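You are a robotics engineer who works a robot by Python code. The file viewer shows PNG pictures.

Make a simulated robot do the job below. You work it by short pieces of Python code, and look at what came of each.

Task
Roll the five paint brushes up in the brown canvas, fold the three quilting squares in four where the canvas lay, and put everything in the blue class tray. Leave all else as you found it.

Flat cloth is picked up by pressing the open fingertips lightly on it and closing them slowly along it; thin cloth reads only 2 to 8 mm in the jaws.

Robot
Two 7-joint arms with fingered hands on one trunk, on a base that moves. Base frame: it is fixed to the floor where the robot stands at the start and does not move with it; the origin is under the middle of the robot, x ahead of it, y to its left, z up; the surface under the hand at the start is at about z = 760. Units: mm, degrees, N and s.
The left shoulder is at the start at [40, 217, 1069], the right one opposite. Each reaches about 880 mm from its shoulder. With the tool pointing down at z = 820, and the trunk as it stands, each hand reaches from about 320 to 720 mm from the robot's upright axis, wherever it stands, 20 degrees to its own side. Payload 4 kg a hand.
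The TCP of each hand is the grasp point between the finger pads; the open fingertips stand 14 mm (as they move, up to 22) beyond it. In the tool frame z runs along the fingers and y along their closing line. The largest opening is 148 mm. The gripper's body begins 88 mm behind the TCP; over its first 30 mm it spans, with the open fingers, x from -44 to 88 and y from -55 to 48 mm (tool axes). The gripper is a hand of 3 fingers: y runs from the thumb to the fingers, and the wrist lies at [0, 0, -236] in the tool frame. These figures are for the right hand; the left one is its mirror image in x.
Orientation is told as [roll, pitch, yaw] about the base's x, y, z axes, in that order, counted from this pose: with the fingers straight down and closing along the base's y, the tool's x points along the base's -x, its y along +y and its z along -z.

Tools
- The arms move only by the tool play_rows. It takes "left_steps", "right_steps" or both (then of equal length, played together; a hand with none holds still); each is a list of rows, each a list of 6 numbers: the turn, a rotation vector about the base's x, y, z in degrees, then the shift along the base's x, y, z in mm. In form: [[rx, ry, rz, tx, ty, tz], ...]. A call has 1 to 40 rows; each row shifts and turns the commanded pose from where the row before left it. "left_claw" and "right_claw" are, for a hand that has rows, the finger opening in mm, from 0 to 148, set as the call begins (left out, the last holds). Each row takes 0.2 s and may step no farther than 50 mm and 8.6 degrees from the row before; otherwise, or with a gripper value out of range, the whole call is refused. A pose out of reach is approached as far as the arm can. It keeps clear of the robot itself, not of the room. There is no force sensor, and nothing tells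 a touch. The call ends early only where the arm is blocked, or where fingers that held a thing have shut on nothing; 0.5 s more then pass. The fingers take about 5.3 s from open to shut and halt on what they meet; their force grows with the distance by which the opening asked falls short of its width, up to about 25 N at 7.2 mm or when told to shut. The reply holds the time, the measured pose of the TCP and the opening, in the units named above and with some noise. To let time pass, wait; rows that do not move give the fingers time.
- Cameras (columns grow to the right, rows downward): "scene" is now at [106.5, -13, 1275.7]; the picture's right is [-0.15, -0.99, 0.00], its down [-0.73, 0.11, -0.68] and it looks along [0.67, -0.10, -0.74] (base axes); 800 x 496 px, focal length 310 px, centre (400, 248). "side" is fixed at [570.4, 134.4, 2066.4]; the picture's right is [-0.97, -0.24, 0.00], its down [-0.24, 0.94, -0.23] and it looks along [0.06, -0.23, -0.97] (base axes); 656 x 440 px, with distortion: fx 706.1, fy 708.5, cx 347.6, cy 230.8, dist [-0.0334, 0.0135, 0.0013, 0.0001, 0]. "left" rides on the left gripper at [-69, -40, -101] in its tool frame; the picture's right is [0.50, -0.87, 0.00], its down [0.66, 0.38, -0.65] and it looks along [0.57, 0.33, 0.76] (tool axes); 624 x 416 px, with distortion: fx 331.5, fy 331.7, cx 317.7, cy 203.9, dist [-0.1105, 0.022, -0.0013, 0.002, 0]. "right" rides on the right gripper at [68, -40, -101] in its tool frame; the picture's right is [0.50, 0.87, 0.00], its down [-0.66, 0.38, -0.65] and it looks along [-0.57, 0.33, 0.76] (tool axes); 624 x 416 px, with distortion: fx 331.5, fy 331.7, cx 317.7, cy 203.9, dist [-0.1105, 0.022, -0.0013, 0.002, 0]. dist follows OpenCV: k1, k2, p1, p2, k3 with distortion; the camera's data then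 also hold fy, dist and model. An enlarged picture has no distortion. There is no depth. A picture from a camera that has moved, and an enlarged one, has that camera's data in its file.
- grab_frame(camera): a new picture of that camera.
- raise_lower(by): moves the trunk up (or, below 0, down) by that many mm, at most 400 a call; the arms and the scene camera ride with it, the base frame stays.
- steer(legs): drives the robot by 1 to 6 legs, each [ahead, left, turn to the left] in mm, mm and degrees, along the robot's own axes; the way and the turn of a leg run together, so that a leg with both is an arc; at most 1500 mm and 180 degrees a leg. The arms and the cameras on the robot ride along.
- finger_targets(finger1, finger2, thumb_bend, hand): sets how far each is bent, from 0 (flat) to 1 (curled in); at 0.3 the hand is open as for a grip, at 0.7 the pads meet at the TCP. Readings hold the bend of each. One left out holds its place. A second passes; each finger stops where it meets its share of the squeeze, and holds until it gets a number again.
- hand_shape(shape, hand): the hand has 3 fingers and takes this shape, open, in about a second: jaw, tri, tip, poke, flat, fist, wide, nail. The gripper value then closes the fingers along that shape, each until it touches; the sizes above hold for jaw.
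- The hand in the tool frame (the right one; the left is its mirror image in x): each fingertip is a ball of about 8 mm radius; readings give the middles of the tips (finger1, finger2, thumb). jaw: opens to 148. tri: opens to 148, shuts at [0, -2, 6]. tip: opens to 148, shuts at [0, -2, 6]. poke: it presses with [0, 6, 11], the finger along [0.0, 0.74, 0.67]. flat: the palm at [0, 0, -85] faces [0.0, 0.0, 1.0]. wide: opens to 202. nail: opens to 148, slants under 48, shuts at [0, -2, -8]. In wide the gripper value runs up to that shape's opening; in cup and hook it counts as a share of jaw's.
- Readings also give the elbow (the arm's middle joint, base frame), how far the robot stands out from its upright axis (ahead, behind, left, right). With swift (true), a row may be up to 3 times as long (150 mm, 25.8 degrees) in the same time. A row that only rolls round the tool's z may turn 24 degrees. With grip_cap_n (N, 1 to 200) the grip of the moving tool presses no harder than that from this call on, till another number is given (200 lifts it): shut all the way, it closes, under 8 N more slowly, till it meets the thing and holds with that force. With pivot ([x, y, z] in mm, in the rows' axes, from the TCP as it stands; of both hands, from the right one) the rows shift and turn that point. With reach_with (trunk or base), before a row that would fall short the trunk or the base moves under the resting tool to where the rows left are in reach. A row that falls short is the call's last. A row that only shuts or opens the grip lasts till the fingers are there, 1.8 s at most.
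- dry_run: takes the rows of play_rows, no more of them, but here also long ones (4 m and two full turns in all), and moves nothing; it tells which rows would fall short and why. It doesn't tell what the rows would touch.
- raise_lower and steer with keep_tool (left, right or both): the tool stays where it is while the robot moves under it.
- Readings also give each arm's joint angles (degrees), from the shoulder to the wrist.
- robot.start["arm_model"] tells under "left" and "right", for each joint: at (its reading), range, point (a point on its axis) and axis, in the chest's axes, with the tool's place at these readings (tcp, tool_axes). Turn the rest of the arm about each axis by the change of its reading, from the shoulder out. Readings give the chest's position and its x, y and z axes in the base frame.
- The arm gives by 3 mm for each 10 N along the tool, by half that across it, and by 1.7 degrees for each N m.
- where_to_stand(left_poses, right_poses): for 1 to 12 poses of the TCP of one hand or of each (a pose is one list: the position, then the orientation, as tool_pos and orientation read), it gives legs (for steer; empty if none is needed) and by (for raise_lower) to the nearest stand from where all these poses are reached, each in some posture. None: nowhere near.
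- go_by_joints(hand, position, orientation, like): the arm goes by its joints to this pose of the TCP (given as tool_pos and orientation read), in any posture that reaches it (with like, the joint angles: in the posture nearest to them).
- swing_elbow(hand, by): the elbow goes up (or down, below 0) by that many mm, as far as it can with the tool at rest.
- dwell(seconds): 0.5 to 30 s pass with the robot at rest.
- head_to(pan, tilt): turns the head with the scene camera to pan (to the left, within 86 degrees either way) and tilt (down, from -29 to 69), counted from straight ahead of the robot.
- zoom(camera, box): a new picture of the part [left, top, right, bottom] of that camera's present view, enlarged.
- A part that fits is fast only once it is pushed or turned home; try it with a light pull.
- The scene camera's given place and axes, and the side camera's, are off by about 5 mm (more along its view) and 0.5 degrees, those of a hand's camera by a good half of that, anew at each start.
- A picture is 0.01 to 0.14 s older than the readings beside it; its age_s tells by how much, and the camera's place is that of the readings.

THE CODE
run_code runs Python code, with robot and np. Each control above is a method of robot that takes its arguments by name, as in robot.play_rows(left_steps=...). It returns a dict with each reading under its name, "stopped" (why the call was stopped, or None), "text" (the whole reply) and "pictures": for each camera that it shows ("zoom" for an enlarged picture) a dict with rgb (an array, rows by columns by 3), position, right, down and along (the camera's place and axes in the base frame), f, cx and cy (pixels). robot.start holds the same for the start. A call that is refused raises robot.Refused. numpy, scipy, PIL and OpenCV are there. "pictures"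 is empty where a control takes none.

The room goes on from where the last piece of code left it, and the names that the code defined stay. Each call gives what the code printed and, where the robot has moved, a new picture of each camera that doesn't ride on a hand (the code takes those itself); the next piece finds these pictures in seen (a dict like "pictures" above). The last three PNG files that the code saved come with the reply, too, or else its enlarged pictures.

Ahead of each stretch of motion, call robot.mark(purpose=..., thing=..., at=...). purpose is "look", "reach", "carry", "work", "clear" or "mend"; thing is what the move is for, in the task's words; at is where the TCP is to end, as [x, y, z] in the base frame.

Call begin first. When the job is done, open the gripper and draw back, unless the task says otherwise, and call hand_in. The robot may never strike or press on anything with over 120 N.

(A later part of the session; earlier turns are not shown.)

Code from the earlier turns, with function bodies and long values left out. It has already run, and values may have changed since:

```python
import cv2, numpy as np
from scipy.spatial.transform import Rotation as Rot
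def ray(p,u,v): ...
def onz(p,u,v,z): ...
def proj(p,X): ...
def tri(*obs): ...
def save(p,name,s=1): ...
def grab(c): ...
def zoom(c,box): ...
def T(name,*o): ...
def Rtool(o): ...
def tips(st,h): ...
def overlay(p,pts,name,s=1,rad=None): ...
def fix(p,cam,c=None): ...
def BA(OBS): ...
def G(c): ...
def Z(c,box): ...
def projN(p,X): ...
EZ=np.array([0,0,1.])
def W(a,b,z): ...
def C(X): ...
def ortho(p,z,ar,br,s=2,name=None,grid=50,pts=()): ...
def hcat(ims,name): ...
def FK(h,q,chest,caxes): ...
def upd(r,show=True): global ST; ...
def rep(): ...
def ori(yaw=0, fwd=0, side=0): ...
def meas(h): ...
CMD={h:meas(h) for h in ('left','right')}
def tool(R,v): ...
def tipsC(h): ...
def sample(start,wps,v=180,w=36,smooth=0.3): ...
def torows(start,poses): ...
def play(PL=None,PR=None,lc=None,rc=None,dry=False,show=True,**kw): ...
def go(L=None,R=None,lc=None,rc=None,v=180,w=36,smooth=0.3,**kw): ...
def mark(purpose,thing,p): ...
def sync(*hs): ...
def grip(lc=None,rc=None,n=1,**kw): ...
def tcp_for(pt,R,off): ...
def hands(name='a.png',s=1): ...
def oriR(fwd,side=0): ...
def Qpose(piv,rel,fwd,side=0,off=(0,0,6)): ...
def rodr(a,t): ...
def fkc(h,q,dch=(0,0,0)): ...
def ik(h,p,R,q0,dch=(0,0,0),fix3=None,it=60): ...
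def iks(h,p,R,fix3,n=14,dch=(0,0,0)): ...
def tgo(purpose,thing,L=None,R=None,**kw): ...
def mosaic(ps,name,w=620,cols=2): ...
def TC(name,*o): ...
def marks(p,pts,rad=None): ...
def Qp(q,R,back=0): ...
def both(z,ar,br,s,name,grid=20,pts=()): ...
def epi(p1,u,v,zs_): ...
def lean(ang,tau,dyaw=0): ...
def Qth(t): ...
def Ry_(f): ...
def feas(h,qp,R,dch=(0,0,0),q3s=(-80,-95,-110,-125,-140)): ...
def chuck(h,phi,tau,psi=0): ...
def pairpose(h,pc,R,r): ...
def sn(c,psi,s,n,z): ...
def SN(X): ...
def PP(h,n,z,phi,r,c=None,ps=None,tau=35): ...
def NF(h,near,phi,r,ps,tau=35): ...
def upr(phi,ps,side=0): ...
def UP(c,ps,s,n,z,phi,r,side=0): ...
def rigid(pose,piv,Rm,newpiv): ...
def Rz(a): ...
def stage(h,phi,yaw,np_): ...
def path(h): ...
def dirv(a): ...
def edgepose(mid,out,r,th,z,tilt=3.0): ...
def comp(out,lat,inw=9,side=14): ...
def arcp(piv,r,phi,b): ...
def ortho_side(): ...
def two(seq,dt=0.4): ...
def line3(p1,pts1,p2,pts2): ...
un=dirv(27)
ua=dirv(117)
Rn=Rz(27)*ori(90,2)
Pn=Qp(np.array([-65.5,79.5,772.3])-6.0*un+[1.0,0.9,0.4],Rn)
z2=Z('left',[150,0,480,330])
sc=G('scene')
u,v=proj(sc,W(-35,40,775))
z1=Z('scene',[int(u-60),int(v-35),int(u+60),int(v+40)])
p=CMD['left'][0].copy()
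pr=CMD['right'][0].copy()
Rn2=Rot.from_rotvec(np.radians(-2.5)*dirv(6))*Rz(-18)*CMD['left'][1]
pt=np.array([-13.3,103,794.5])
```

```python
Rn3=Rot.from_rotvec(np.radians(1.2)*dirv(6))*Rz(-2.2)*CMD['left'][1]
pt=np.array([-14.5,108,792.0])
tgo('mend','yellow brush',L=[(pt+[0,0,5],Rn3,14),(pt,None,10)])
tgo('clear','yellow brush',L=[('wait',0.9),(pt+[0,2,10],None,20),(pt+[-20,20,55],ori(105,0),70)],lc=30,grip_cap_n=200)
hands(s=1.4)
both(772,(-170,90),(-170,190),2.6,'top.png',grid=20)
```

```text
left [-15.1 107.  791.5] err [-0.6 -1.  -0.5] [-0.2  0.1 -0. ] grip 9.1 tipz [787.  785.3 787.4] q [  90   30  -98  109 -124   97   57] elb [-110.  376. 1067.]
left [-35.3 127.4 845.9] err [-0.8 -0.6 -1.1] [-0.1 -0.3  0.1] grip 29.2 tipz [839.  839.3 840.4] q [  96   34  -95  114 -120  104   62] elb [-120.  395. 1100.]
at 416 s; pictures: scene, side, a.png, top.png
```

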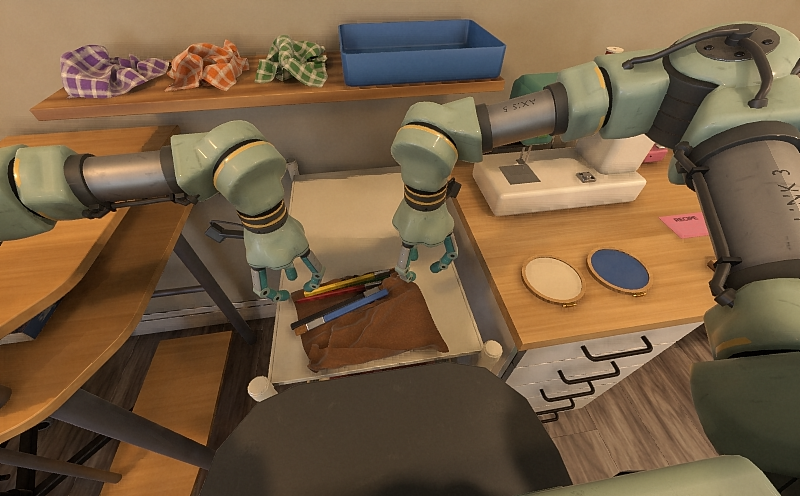

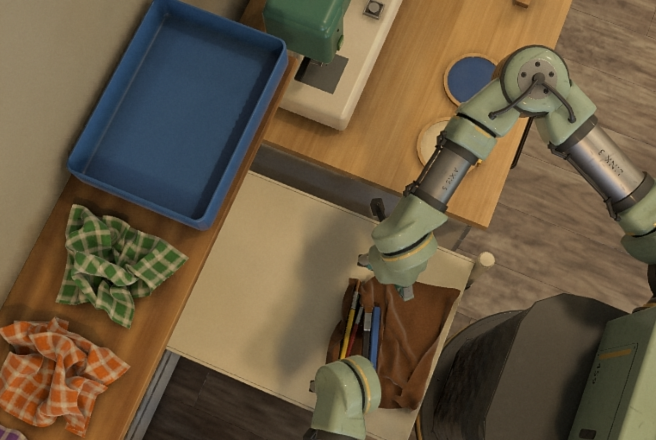

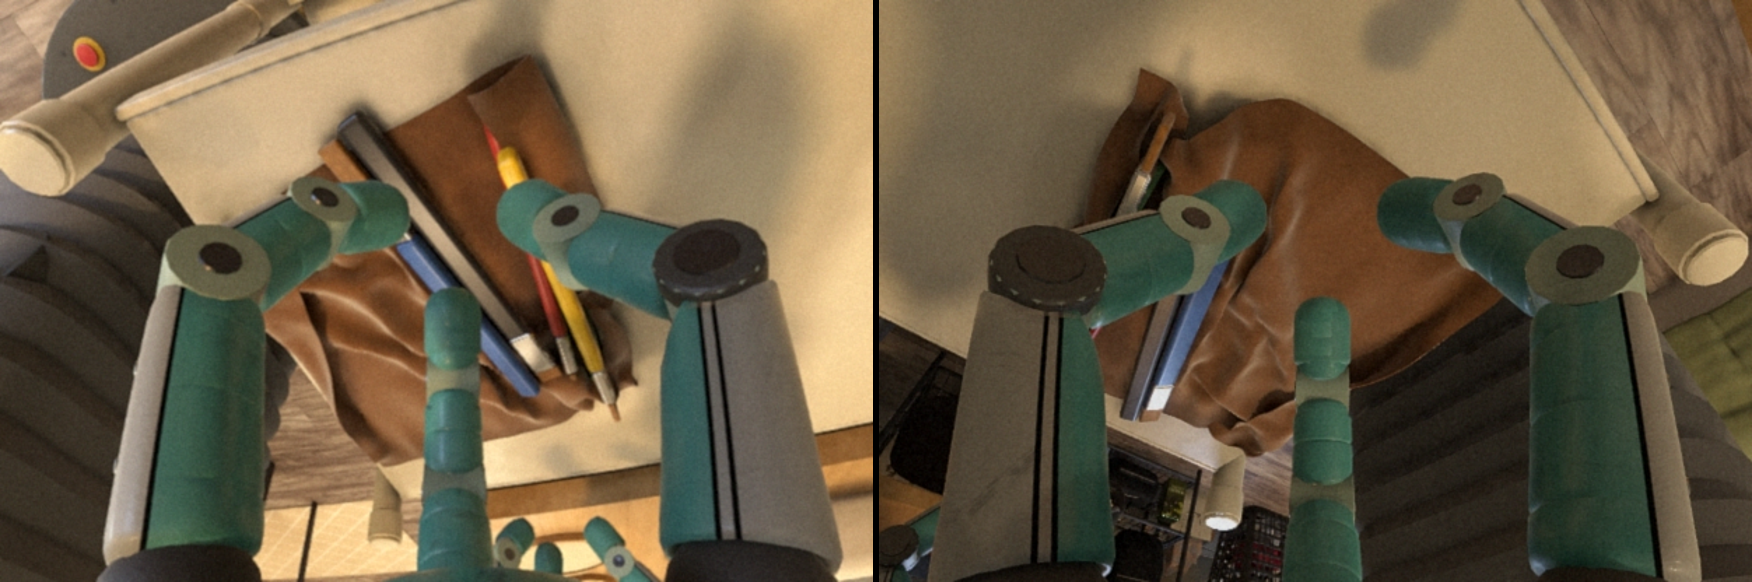

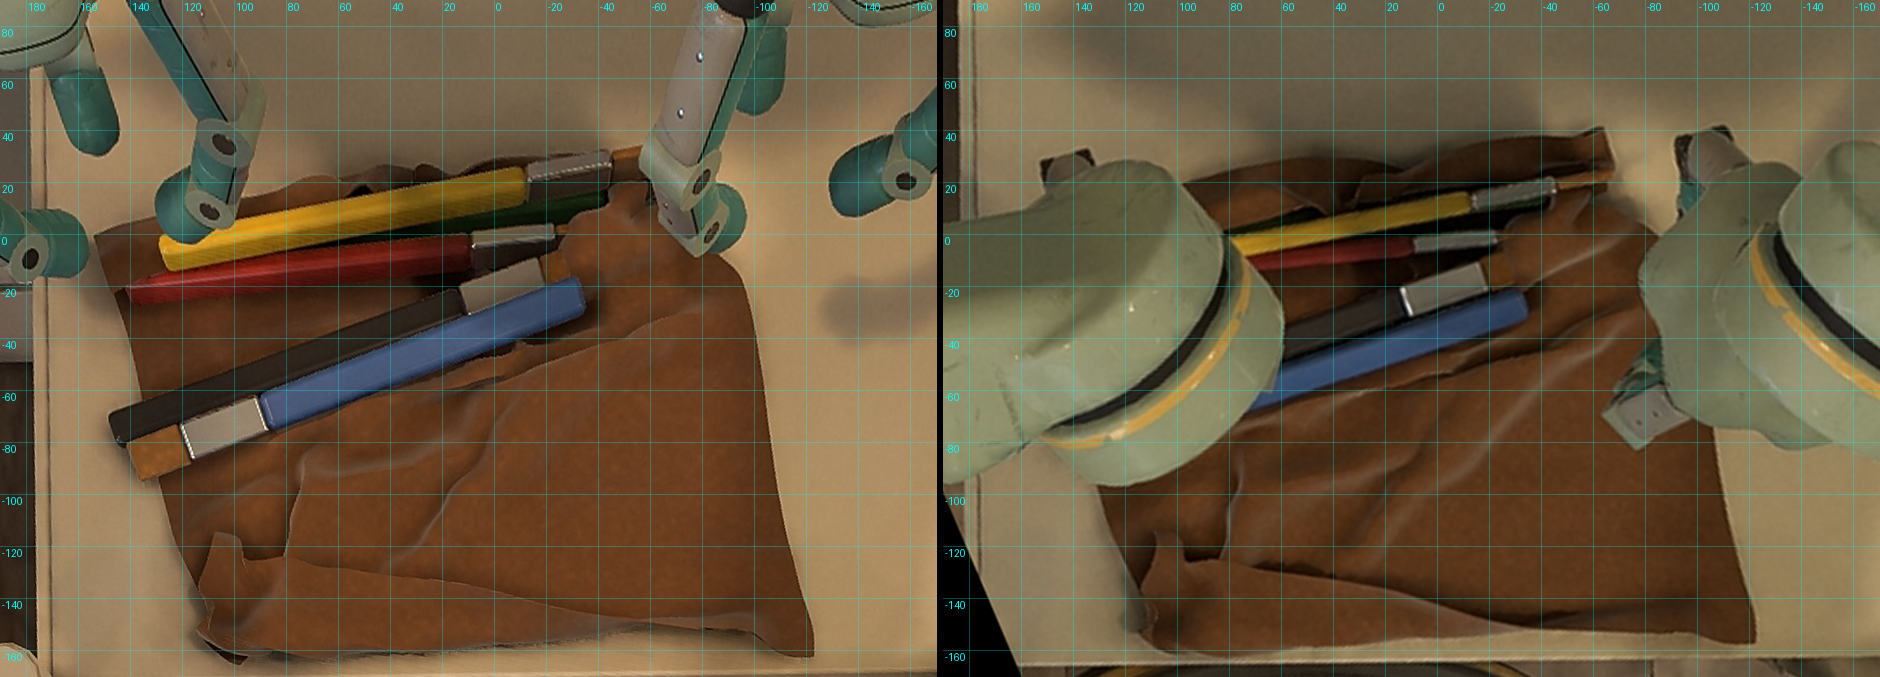

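```python
lf=G('left'); sc=G('scene'); rt=G('right')
z2=Z('left',[190,20,470,320]); save(z2,'z2.png',2)
u,v=proj(sc,W(-40,50,772)); z1=Z('scene',[int(u-62),int(v-38),int(u+62),int(v+38)]); save(z1,'z1.png',1.6)
```

```text
at 416 s; pictures: z2.png, z1.png
```

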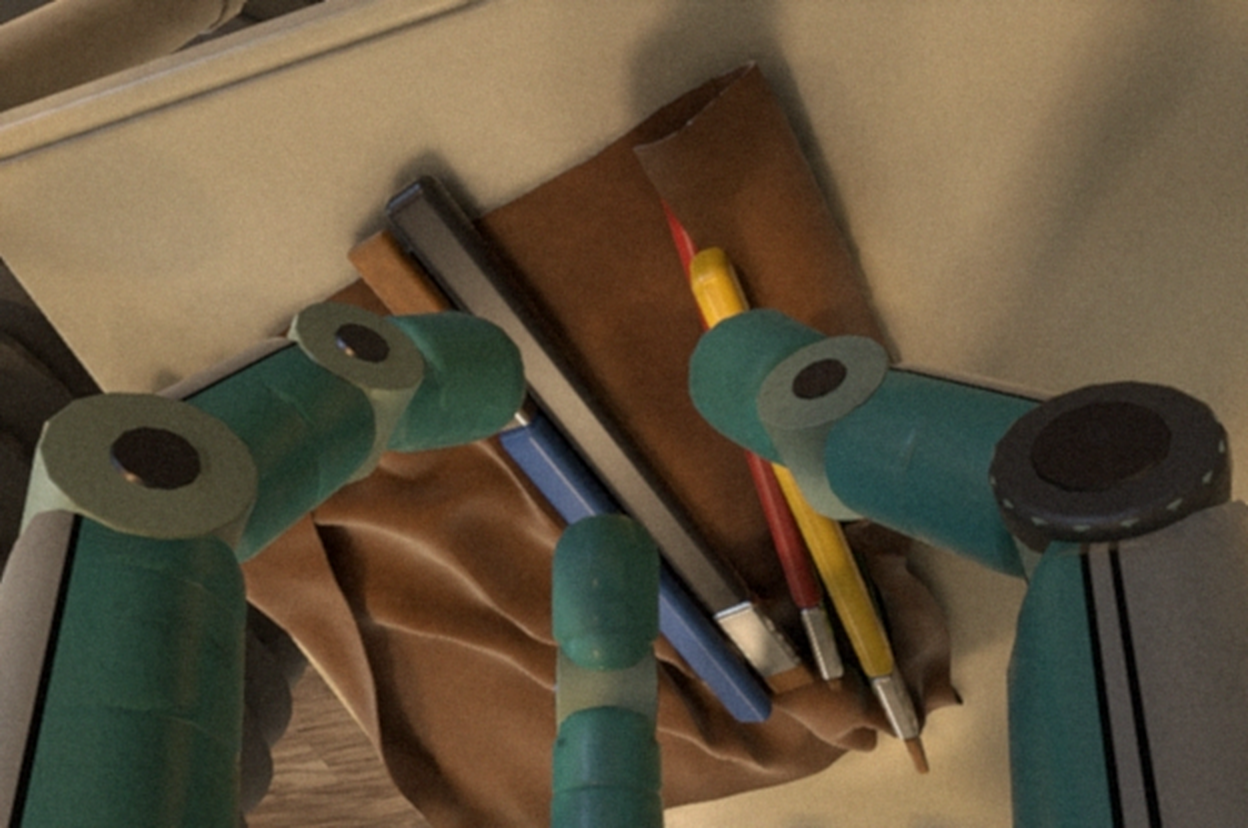

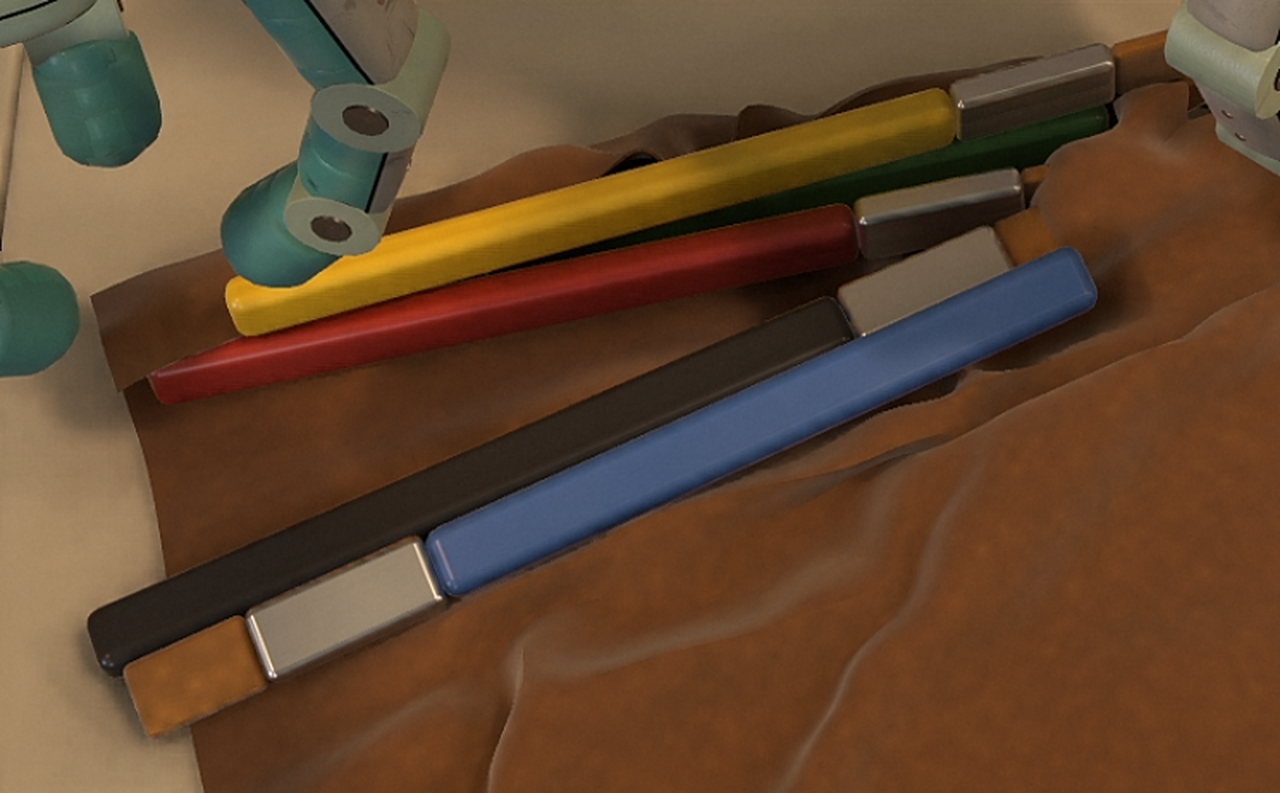

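```python
Rt=ori(99,0)
T0=np.array([25,8,790.5]); ut=dirv(9)
P0=Qp(T0-26*ut,Rt)
PR=edgepose((-142,-83),182,29,62,767.3)
tgo('mend','yellow brush',L=[((-105,125,850),ori(100,0),50)],R=[(P0[0]+[0,0,30],Rt,90),(P0[0],None,40),(P0[0]-20*ut,None,25),(P0[0]-26*ut+[0,0,25],None,50),((-135,-85,835),ori(115,0),100)],lc=32,rc=36)
hands(s=1.4)
both(772,(-180,70),(-170,190),2.6,'top.png',grid=20)
```

```text
left [-105.7  124.3  849. ] err [-0.7 -0.7 -1. ] [-0.2 -0.1  0. ] grip 30.9 tipz [842.8 842.5 842.8] q [  95   35  -93  129 -120  106   70] elb [-126.  403. 1098.]
right [-135.1  -84.4  834.8] err [-0.1  0.6 -0.2] [-0.1 -0.4 -0.1] grip 35.2 tipz [828.7 828.1 828.4] q [ 107   26 -109  132 -112   85   54] elb [-109. -348. 1159.]
at 421 s; pictures: scene, side, a.png, top.png
```

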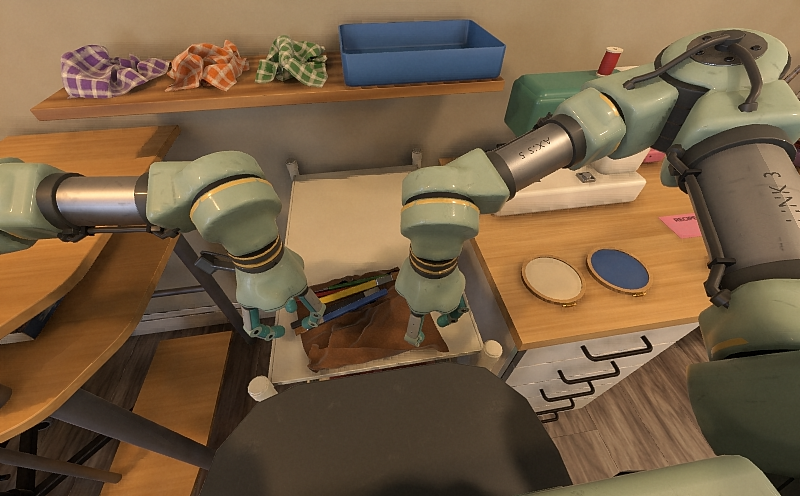

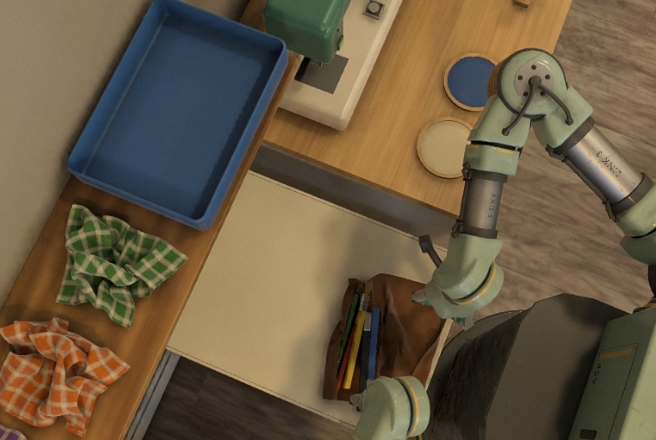

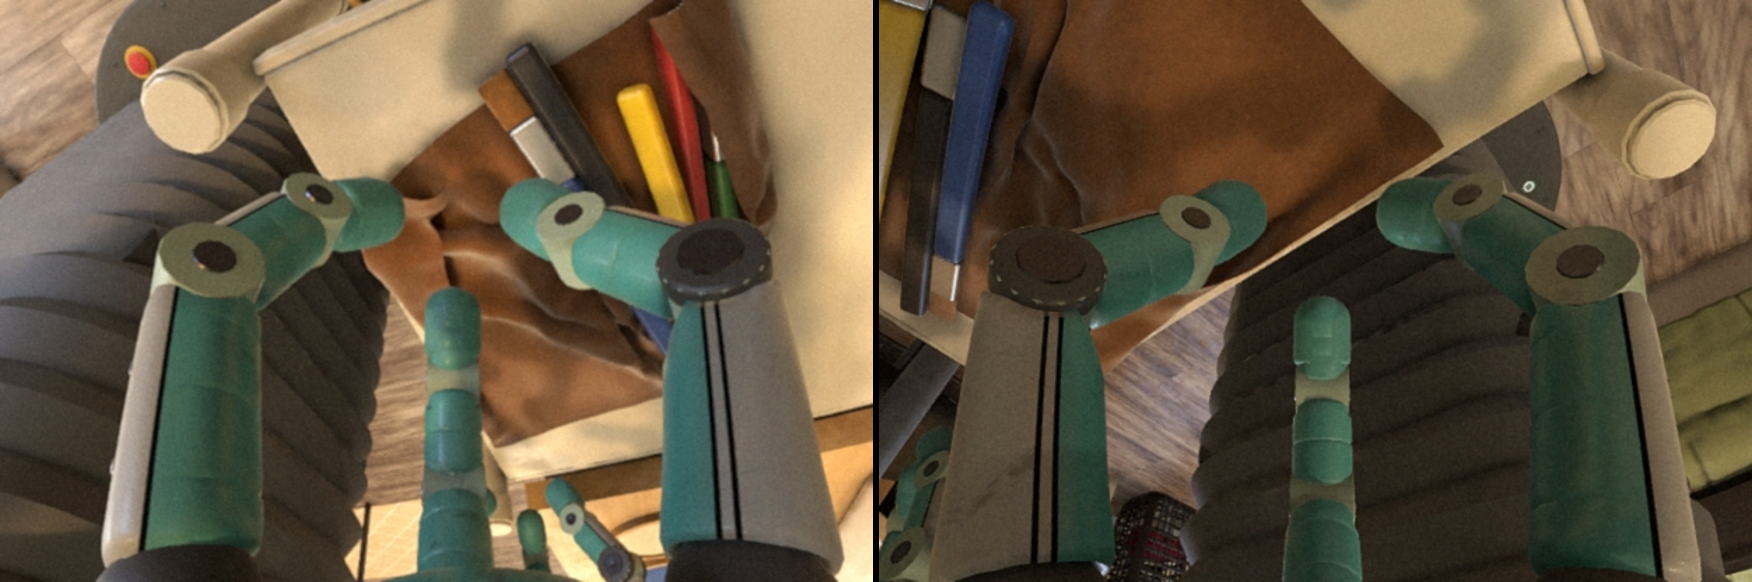

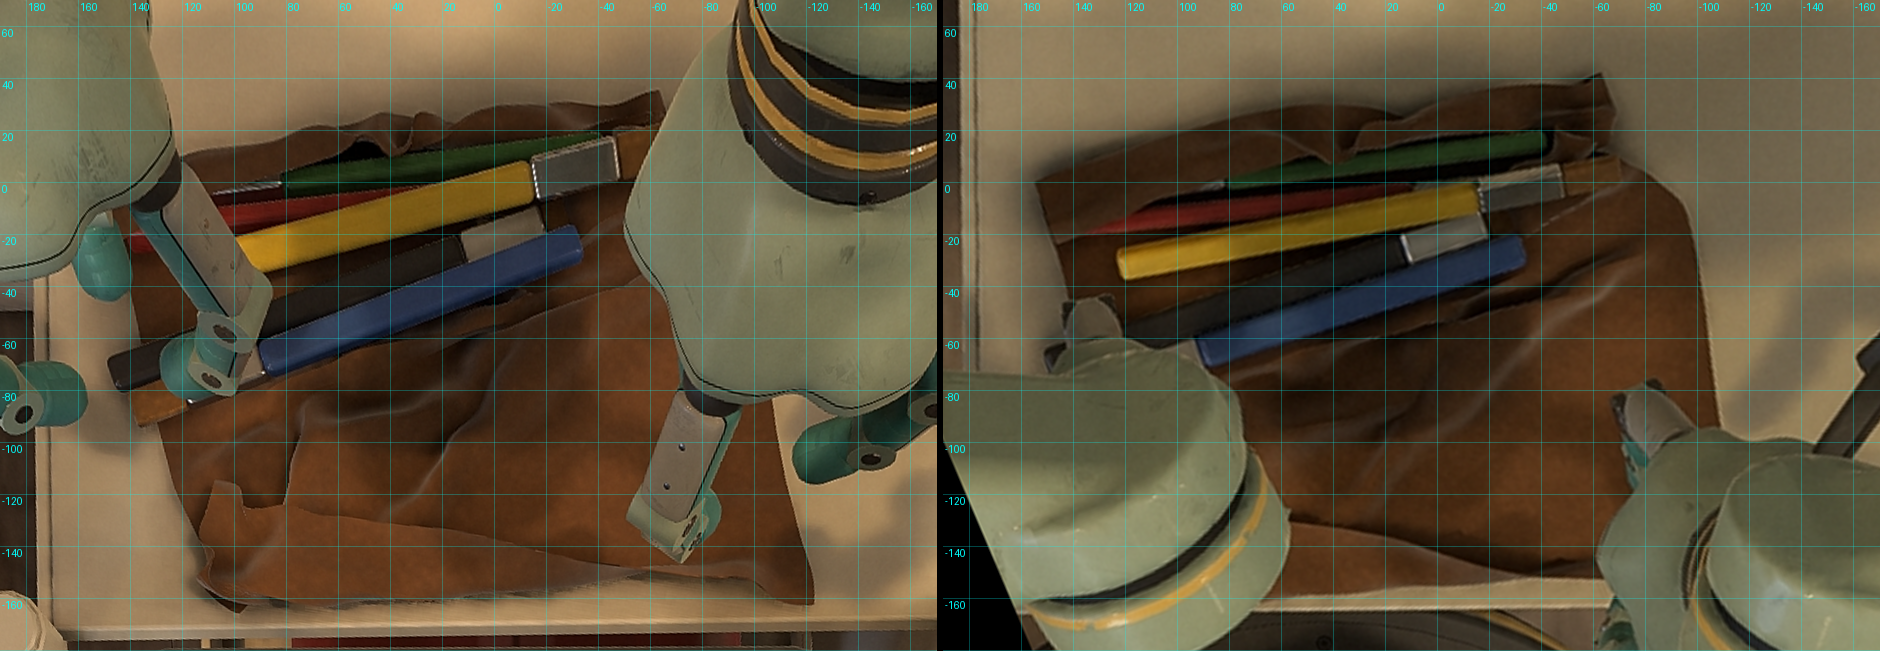

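```python
lf=G('left'); sc=G('scene'); rt=G('right')
z2=Z('left',[240,90,380,220]); save(z2,'z2.png',1.6)
u,v=proj(sc,W(-135,95,772)); z1=Z('scene',[int(u-28),int(v-20),int(u+32),int(v+20)]); save(z1,'z1.png',1.2)
ortho(rt,762,(-180,-70),(-150,-10),5,'o.png',grid=10)
```

```text
at 421 s; pictures: z2.png, z1.png, o.png
```

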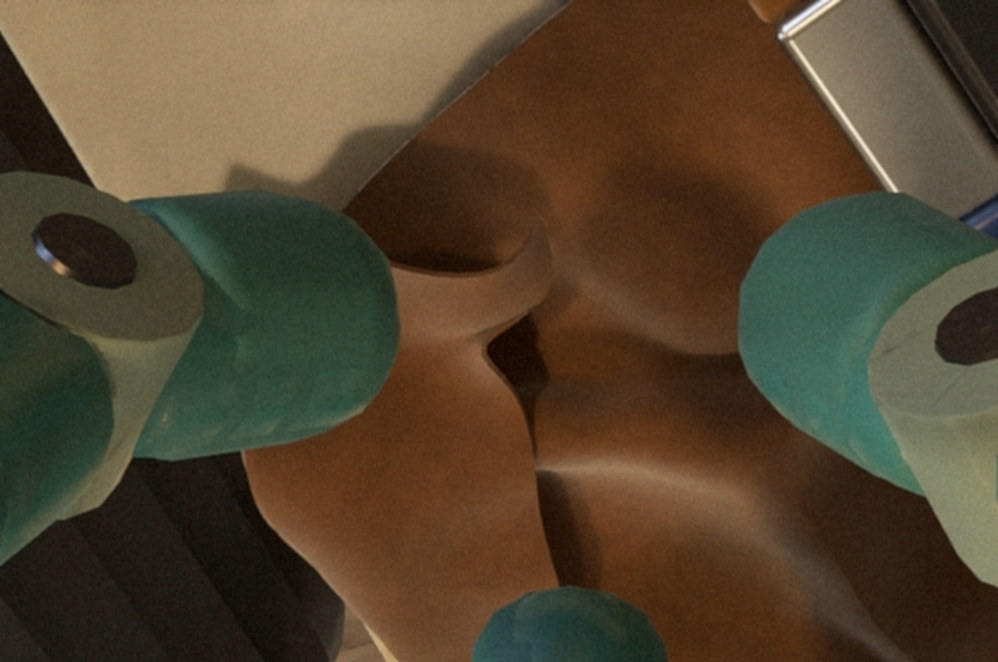

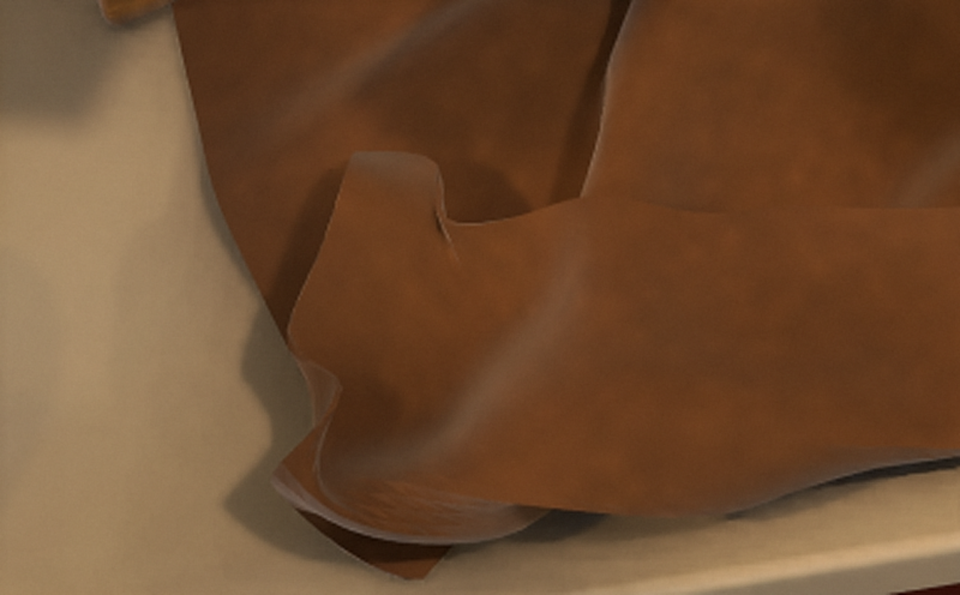

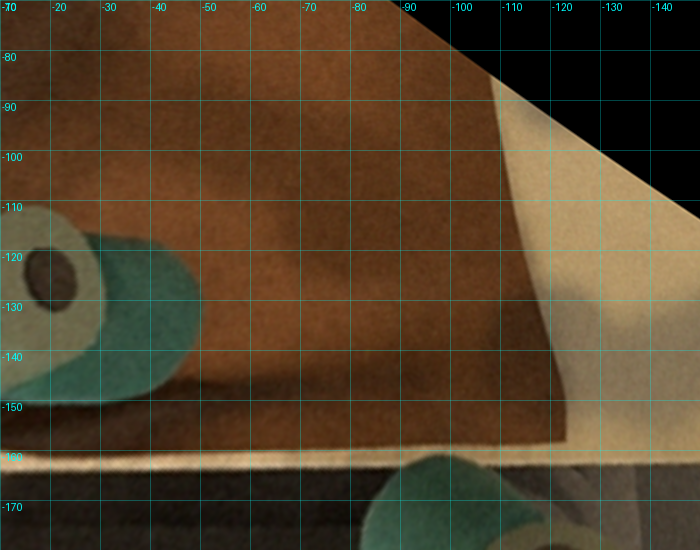

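```python
TC('tip',(z2,541/1.6,222/1.6),(z1,352/1.2,152/1.2))
TC('tip2',(z2,548/1.6,295/1.6),(z1,436/1.2,163/1.2))
TC('notch',(z2,487/1.6,346/1.6),(z1,450/1.2,224/1.2))
TC('edge',(z2,537/1.6,470/1.6),(z1,583/1.2,197/1.2))
for u,v in [(290,335),(340,385),(275,482),(320,470),(415,578),(560,510)]: print((u,v),[C(onz(z1,u/1.2,v/1.2,z)).round() for z in (762,772,782)])
```

```text
tip [-113.4  107.6  770. ] [0.4, 0.4]
tip2 [-116.1   97.8  770. ] [0.4, 0.4]
notch [-125.3   95.3  773. ] [0.5, 0.5]
edge [-125.6   78.9  777.5] [1.5, 1.5]
(290, 335) [array([-131.,  116.,  762.]), array([-136.,  113.,  772.]), array([-141.,  111.,  782.])]
(340, 385) [array([-138.,  110.,  762.]), array([-143.,  107.,  772.]), array([-147.,  105.,  782.])]
(275, 482) [array([-148.,  117.,  762.]), array([-153.,  114.,  772.]), array([-157.,  112.,  782.])]
(320, 470) [array([-148.,  112.,  762.]), array([-152.,  109.,  772.]), array([-157.,  107.,  782.])]
(415, 578) [array([-162.,  101.,  762.]), array([-166.,   98.,  772.]), array([-170.,   96.,  782.])]
(560, 510) [array([-156.,   85.,  762.]), array([-160.,   83.,  772.]), array([-165.,   81.,  782.])]
at 421 s; pictures: none, as the robot has not moved
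```

```python
def curve3(p1,pt,p2,poly):
    best=None
    for z in np.arange(758,800,0.25):
        X=onz(p1,pt[0],pt[1],z); q=np.array(proj(p2,X)).ravel()
        for A_,B_ in zip(poly[:-1],poly[1:]):
            A_=np.array(A_,float);B_=np.array(B_,float); t=np.clip((q-A_)@(B_-A_)/((B_-A_)@(B_-A_)),0,1); d=np.linalg.norm(q-A_-t*(B_-A_))
            if best is None or d<best[0]: best=(d,C(X))
    return best
poly=np.array([(352,152),(335,205),(315,262),(290,330),(305,360),(340,385),(325,425),(318,470)])/1.2
for pt in [(525,248),(500,268),(460,272),(420,268),(392,262)]: print(pt,curve3(z2,np.array(pt)/1.6,z1,poly))
z4=Z('right',[120,190,260,290]); save(z4,'z4.png',1.5)
```

```text
(525, 248) (np.float64(2.663362112571916), array([-115.4,  106.8,  774. ]))
(500, 268) (np.float64(0.49231701333604944), array([-118.6,  106.8,  776.8]))
(460, 272) (np.float64(0.09158566901594085), array([-123.2,  107.9,  776.8]))
(420, 268) (np.float64(0.6322876578228429), array([-127.8,  109.5,  775.8]))
(392, 262) (np.float64(0.16526321234956262), array([-130.9,  110.9,  774.8]))
at 421 s; pictures: z4.png
```

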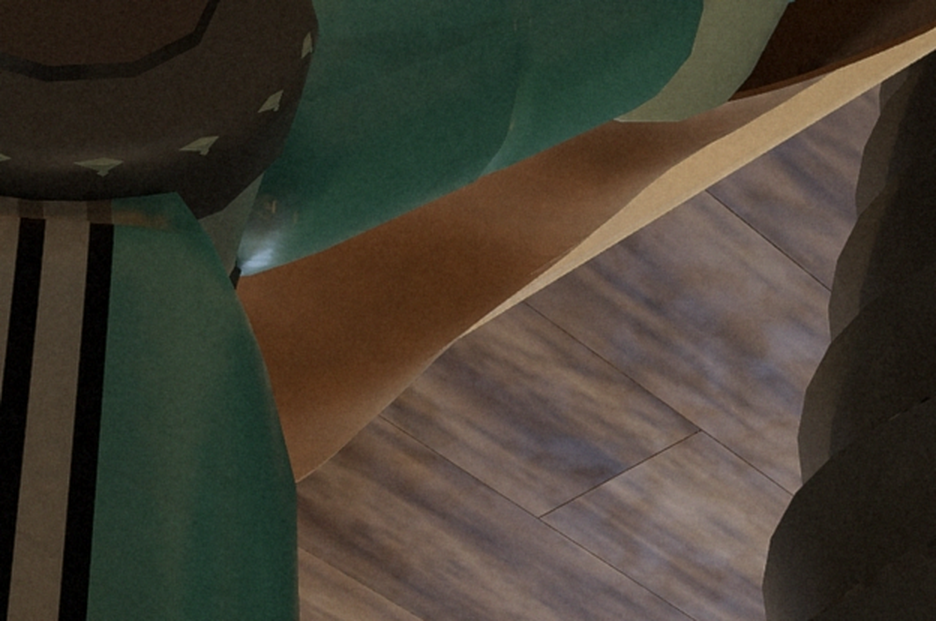

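```python
PR=edgepose((-136.5,-97),231,24,-9,767.3,tilt=2)
RLh,u_=lean(84,14,-120)
PL=Qp(np.array([-129.5,96.5,777.6])+[0.8,0.8,0.6],RLh)
tgo('reach','brown canvas',L=[(PL[0]+[0,3,25],RLh,40),(PL[0]+[0,1,8],None,35),(PL[0],None,16)],R=[(PR[0]+[0,0,28],PR[1],28),(PR[0]+[0,0,8],None,35),(PR[0],None,16)],lc=32,rc=32,w=42)
print(tipsC('left'),tipsC('right'))
hands(s=1.4)
sc=G('scene'); u,v=proj(sc,W(-125,95,772)); z1=Z('scene',[int(u-45),int(v-35),int(u+55),int(v+30)]); save(z1,'z1.png',1.0)
```

```text
left [-129.7   98.3  783.8] err [-1.1 -0.4 -0.2] [-0.4  0.3  0.1] grip 30.9 tipz [772.  780.6 780.7] q [  86   41  -97  132 -122   83   32] elb [-145.  434. 1045.]
right [-145.  -104.9  775.3] err [-1.1  1.3  1.6] [-0.  -0.2 -0.2] grip 32.2 tipz [770.4 769.2 769.5] q [  97   28 -112  133 -122   87   88] elb [-105. -361. 1102.]
[[-127.   119.5  772. ]
 [-151.5   86.8  780.6]
 [-110.1   82.8  780.7]] [[-160.2 -122.8  770.4]
 [-153.2  -83.4  769.2]
 [-121.3 -109.   769.5]]
at 425 s; pictures: scene, side, a.png, z1.png
```

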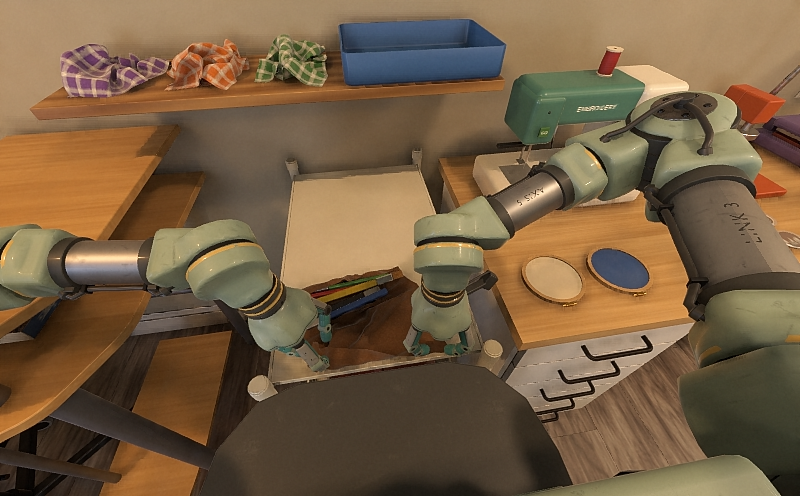

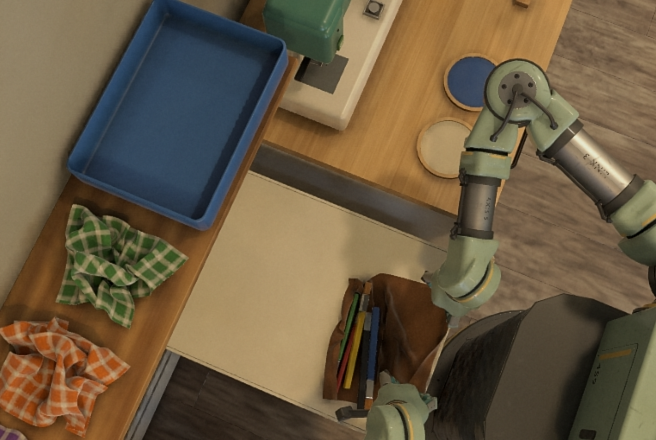

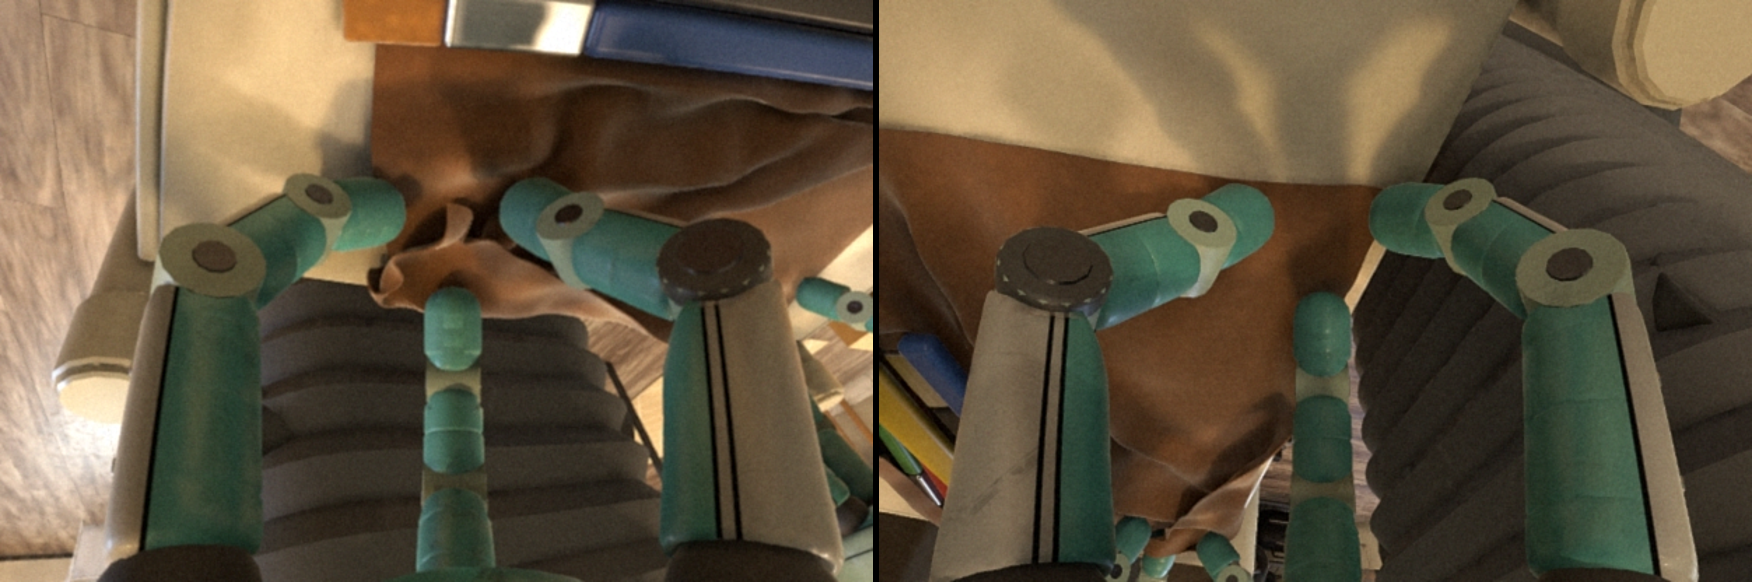

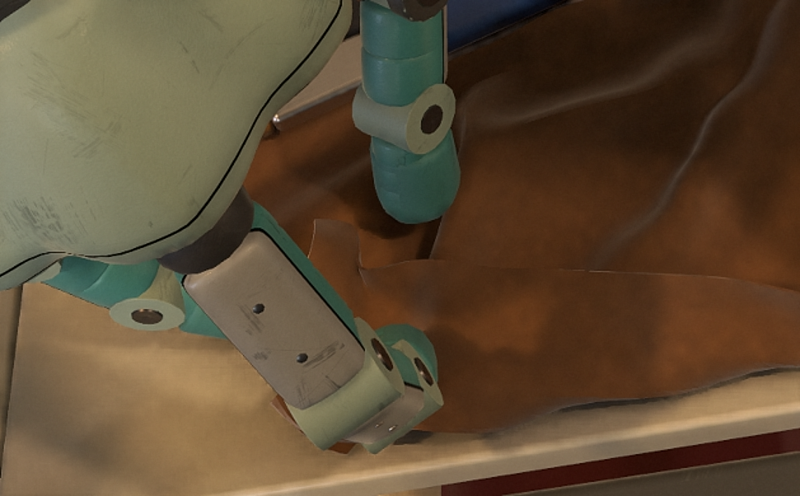

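```python
pl=CMD['left'][0].copy(); pr=CMD['right'][0].copy()
tgo('work','brown canvas',L=[(pl+[0,-2,-2.5],None,3.2),('wait',0.5),(pl+[0,-2,8],None,25),(pl+[0,2,40],None,55)],R=[('wait',1.5),(pr+[2,0,8],None,25),(pr+[8,0,42],None,60)],lc=0,rc=0,grip_cap_n=200)
hands(s=1.4)
sc=G('scene'); u,v=proj(sc,W(-110,0,790)); z1=Z('scene',[int(u-130),int(v-75),int(u+130),int(v+60)]); save(z1,'z1.png',1.4)
```

```text
left [-129.3  100.1  823. ] err [-0.7 -0.6 -1. ] [-0.4  0.3  0.1] grip 0.0 tipz [812.8 816.8 817. ] q [  90   41  -94  134 -117   86   31] elb [-146.  436. 1069.]
right [-136.5 -105.8  815.5] err [-0.6  0.4 -0.2] [-0.1 -0.2 -0.2] grip 0.0 tipz [809.6 811.8 809.5] q [ 103   29 -109  132 -115   89   85] elb [-111. -366. 1134.]
at 430 s; pictures: scene, side, a.png, z1.png
```

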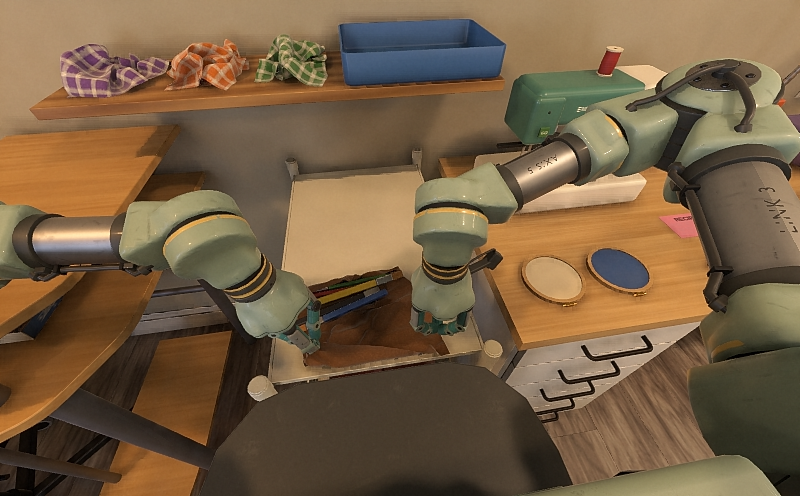

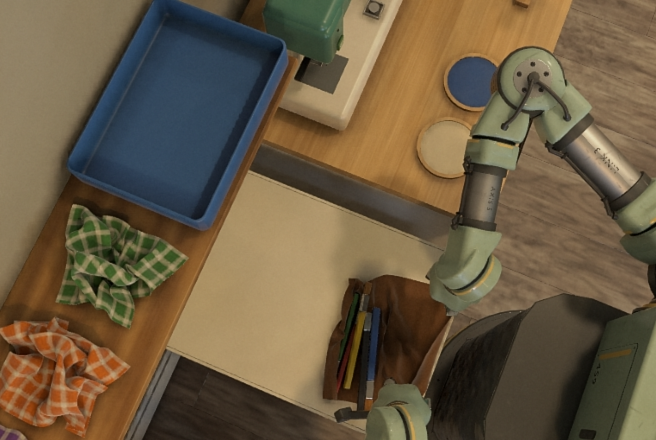

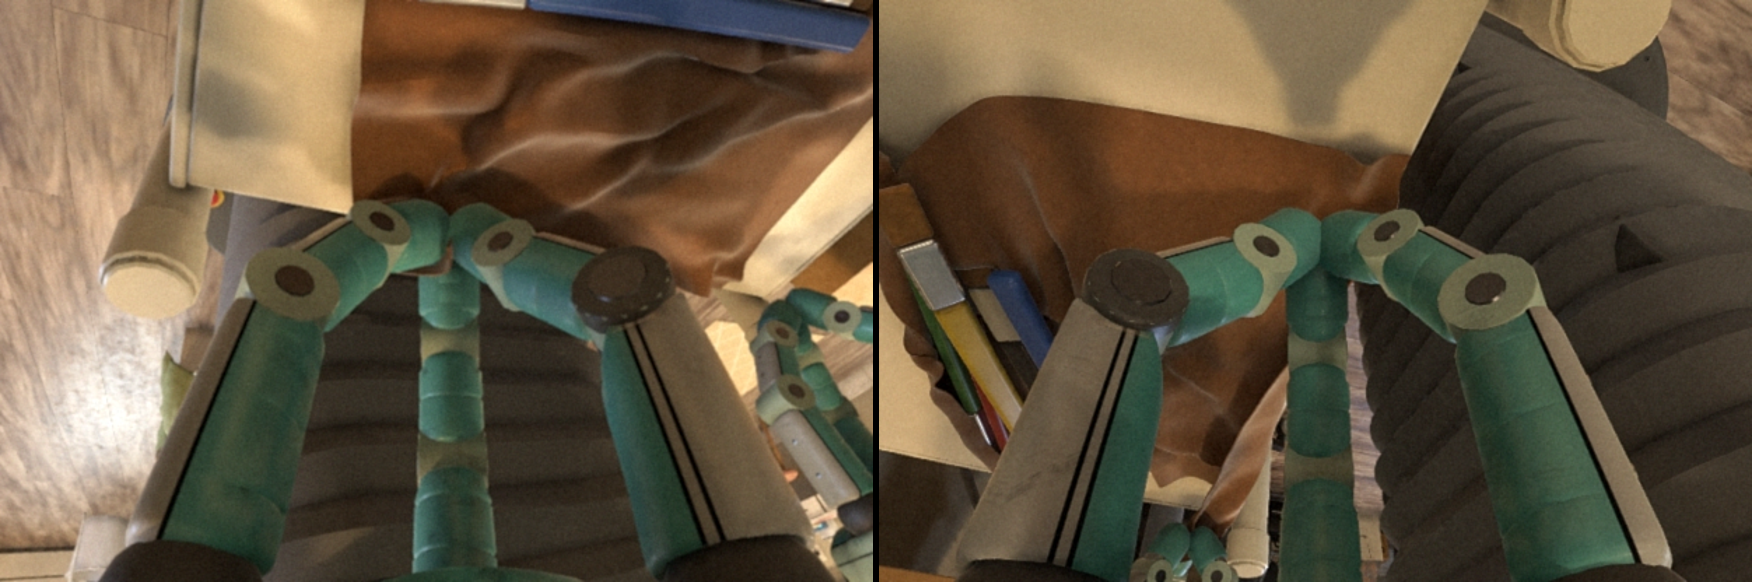

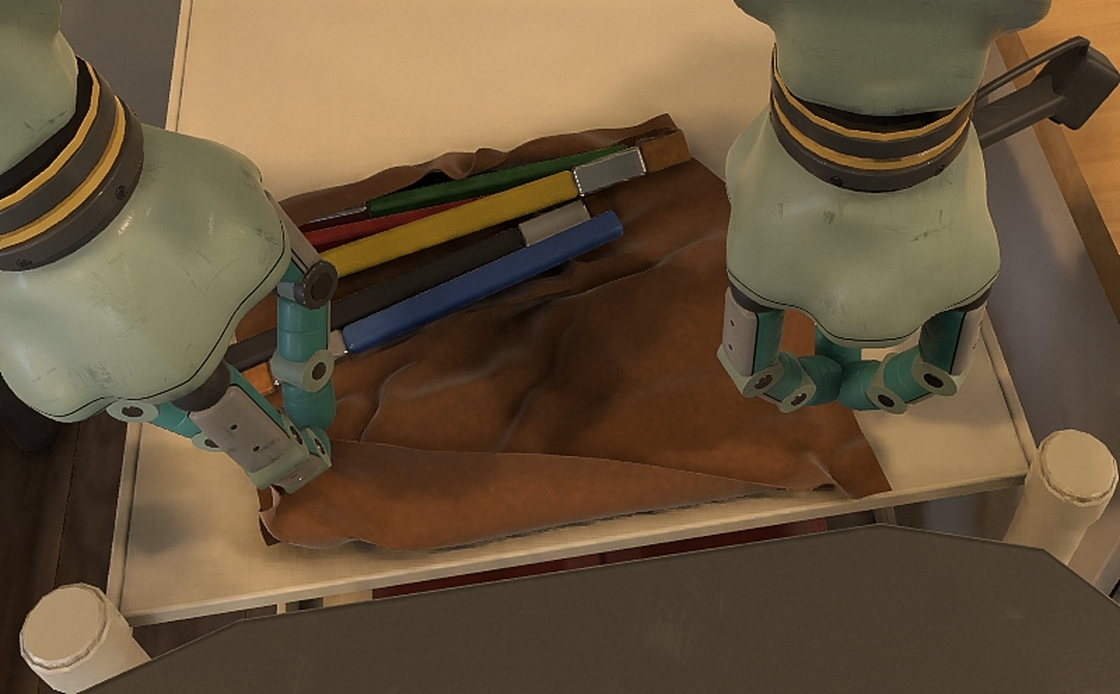

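```python
rt=G('right'); ortho(rt,762,(-180,-70),(-150,-10),5,'o.png',grid=10)
PR=Qp((-127,-88,767.4),ori(81,0))
tgo('mend','brown canvas',R=[(PR[0]+[0,0,22],PR[1],22),('wait',0.2),(PR[0]+[0,0,7],None,35),(PR[0],None,16)],rc=46)
print(tipsC('right'))
rt=G('right'); save(rt,'a.png',1.4)
```

```text
right [-128.3  -86.9  775.3] err [-1.3  1.1  1.9] [-0.2  0.2 -0.2] grip 46.4 tipz [769.4 769.7 768.9] q [  97   26 -111  129 -121   86   88] elb [ -99. -350. 1101.]
[[-147.5 -111.4  769.4]
 [-139.2  -58.2  769.7]
 [ -97.   -91.5  768.9]]
at 433 s; pictures: scene, side, o.png, a.png
```

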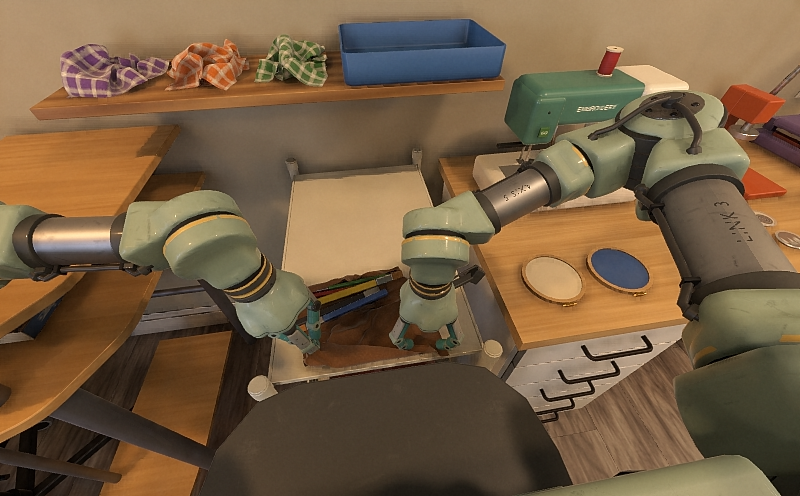

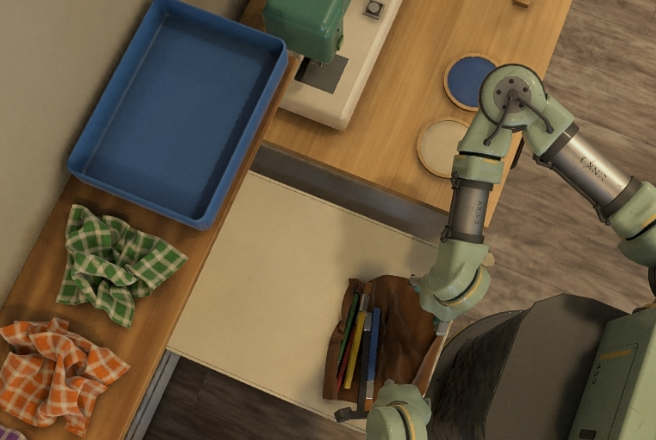

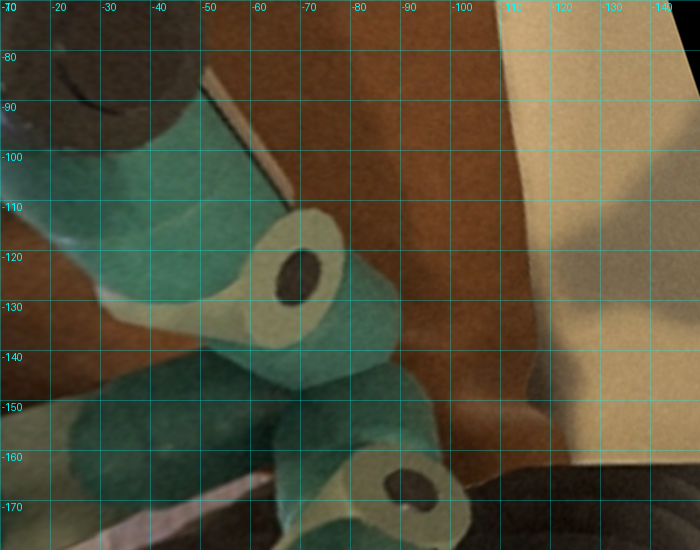

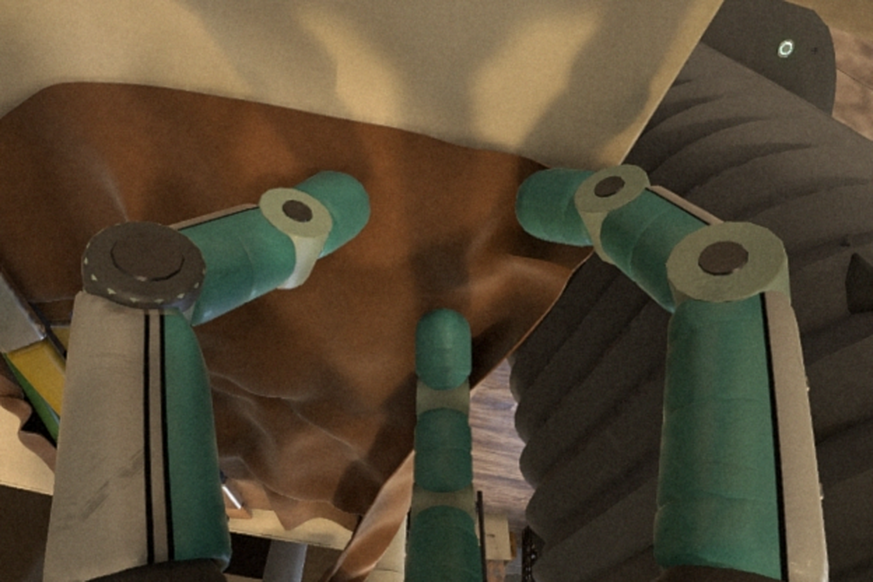

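```python
pr=CMD['right'][0].copy(); pl=CMD['left'][0].copy()
RL0=Rot.from_rotvec(np.cross(EZ,dirv(84))*np.radians(4))*ori(60); RR0=CMD['right'][1]
tgo('work','brown canvas',R=[(pr+[13,5,0],None,9.5),('wait',0.5),(pr+[14,5,8],None,25),(pr+[16,3,36],None,55)],rc=0,smooth=0.15)
seq=[(Qp((-135,108,845),CMD['left'][1]),Qp((-102,-90,835),RR0),0.6),(Qp((-115,120,885),RL0),Qp((-78,-92,872),RR0),0.8)]
tgo('work','brown canvas',**two(seq))
hands(s=1.4)
sc=G('scene'); u,v=proj(sc,W(-70,10,810)); z1=Z('scene',[int(u-130),int(v-75),int(u+130),int(v+75)]); save(z1,'z1.png',1.4)
sd=G('side'); u,v=proj(sd,W(-20,20,775)); z3=Z('side',[int(u-75),int(v-75),int(u+75),int(v+70)]); save(z3,'z3.png',1.5)
```

```text
right [-112.4  -84.3  808.7] err [-1.4  0.7 -0.7] [-0.1  0.1 -0.2] grip 4.5 tipz [803.6 805.3 802.6] q [ 101   26 -108  127 -116   88   83] elb [-104. -353. 1125.]
left [-114.9  119.   890.7] err [ 0.  -1.4 -0.3] [-0.4  0.   0.1] grip 0.0 tipz [883.1 884.1 883.9] q [ 102   37  -93  130 -110  100   31] elb [-139.  415. 1136.]
right [-78.9 -90.1 877.9] err [-0.9  1.9 -0.1] [ 0.   0.2 -0.2] grip 4.5 tipz [873.1 874.5 871.8] q [ 109   28 -105  120 -105   91   71] elb [-120. -362. 1174.]
at 439 s; pictures: scene, side, a.png, z1.png, z3.png
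```

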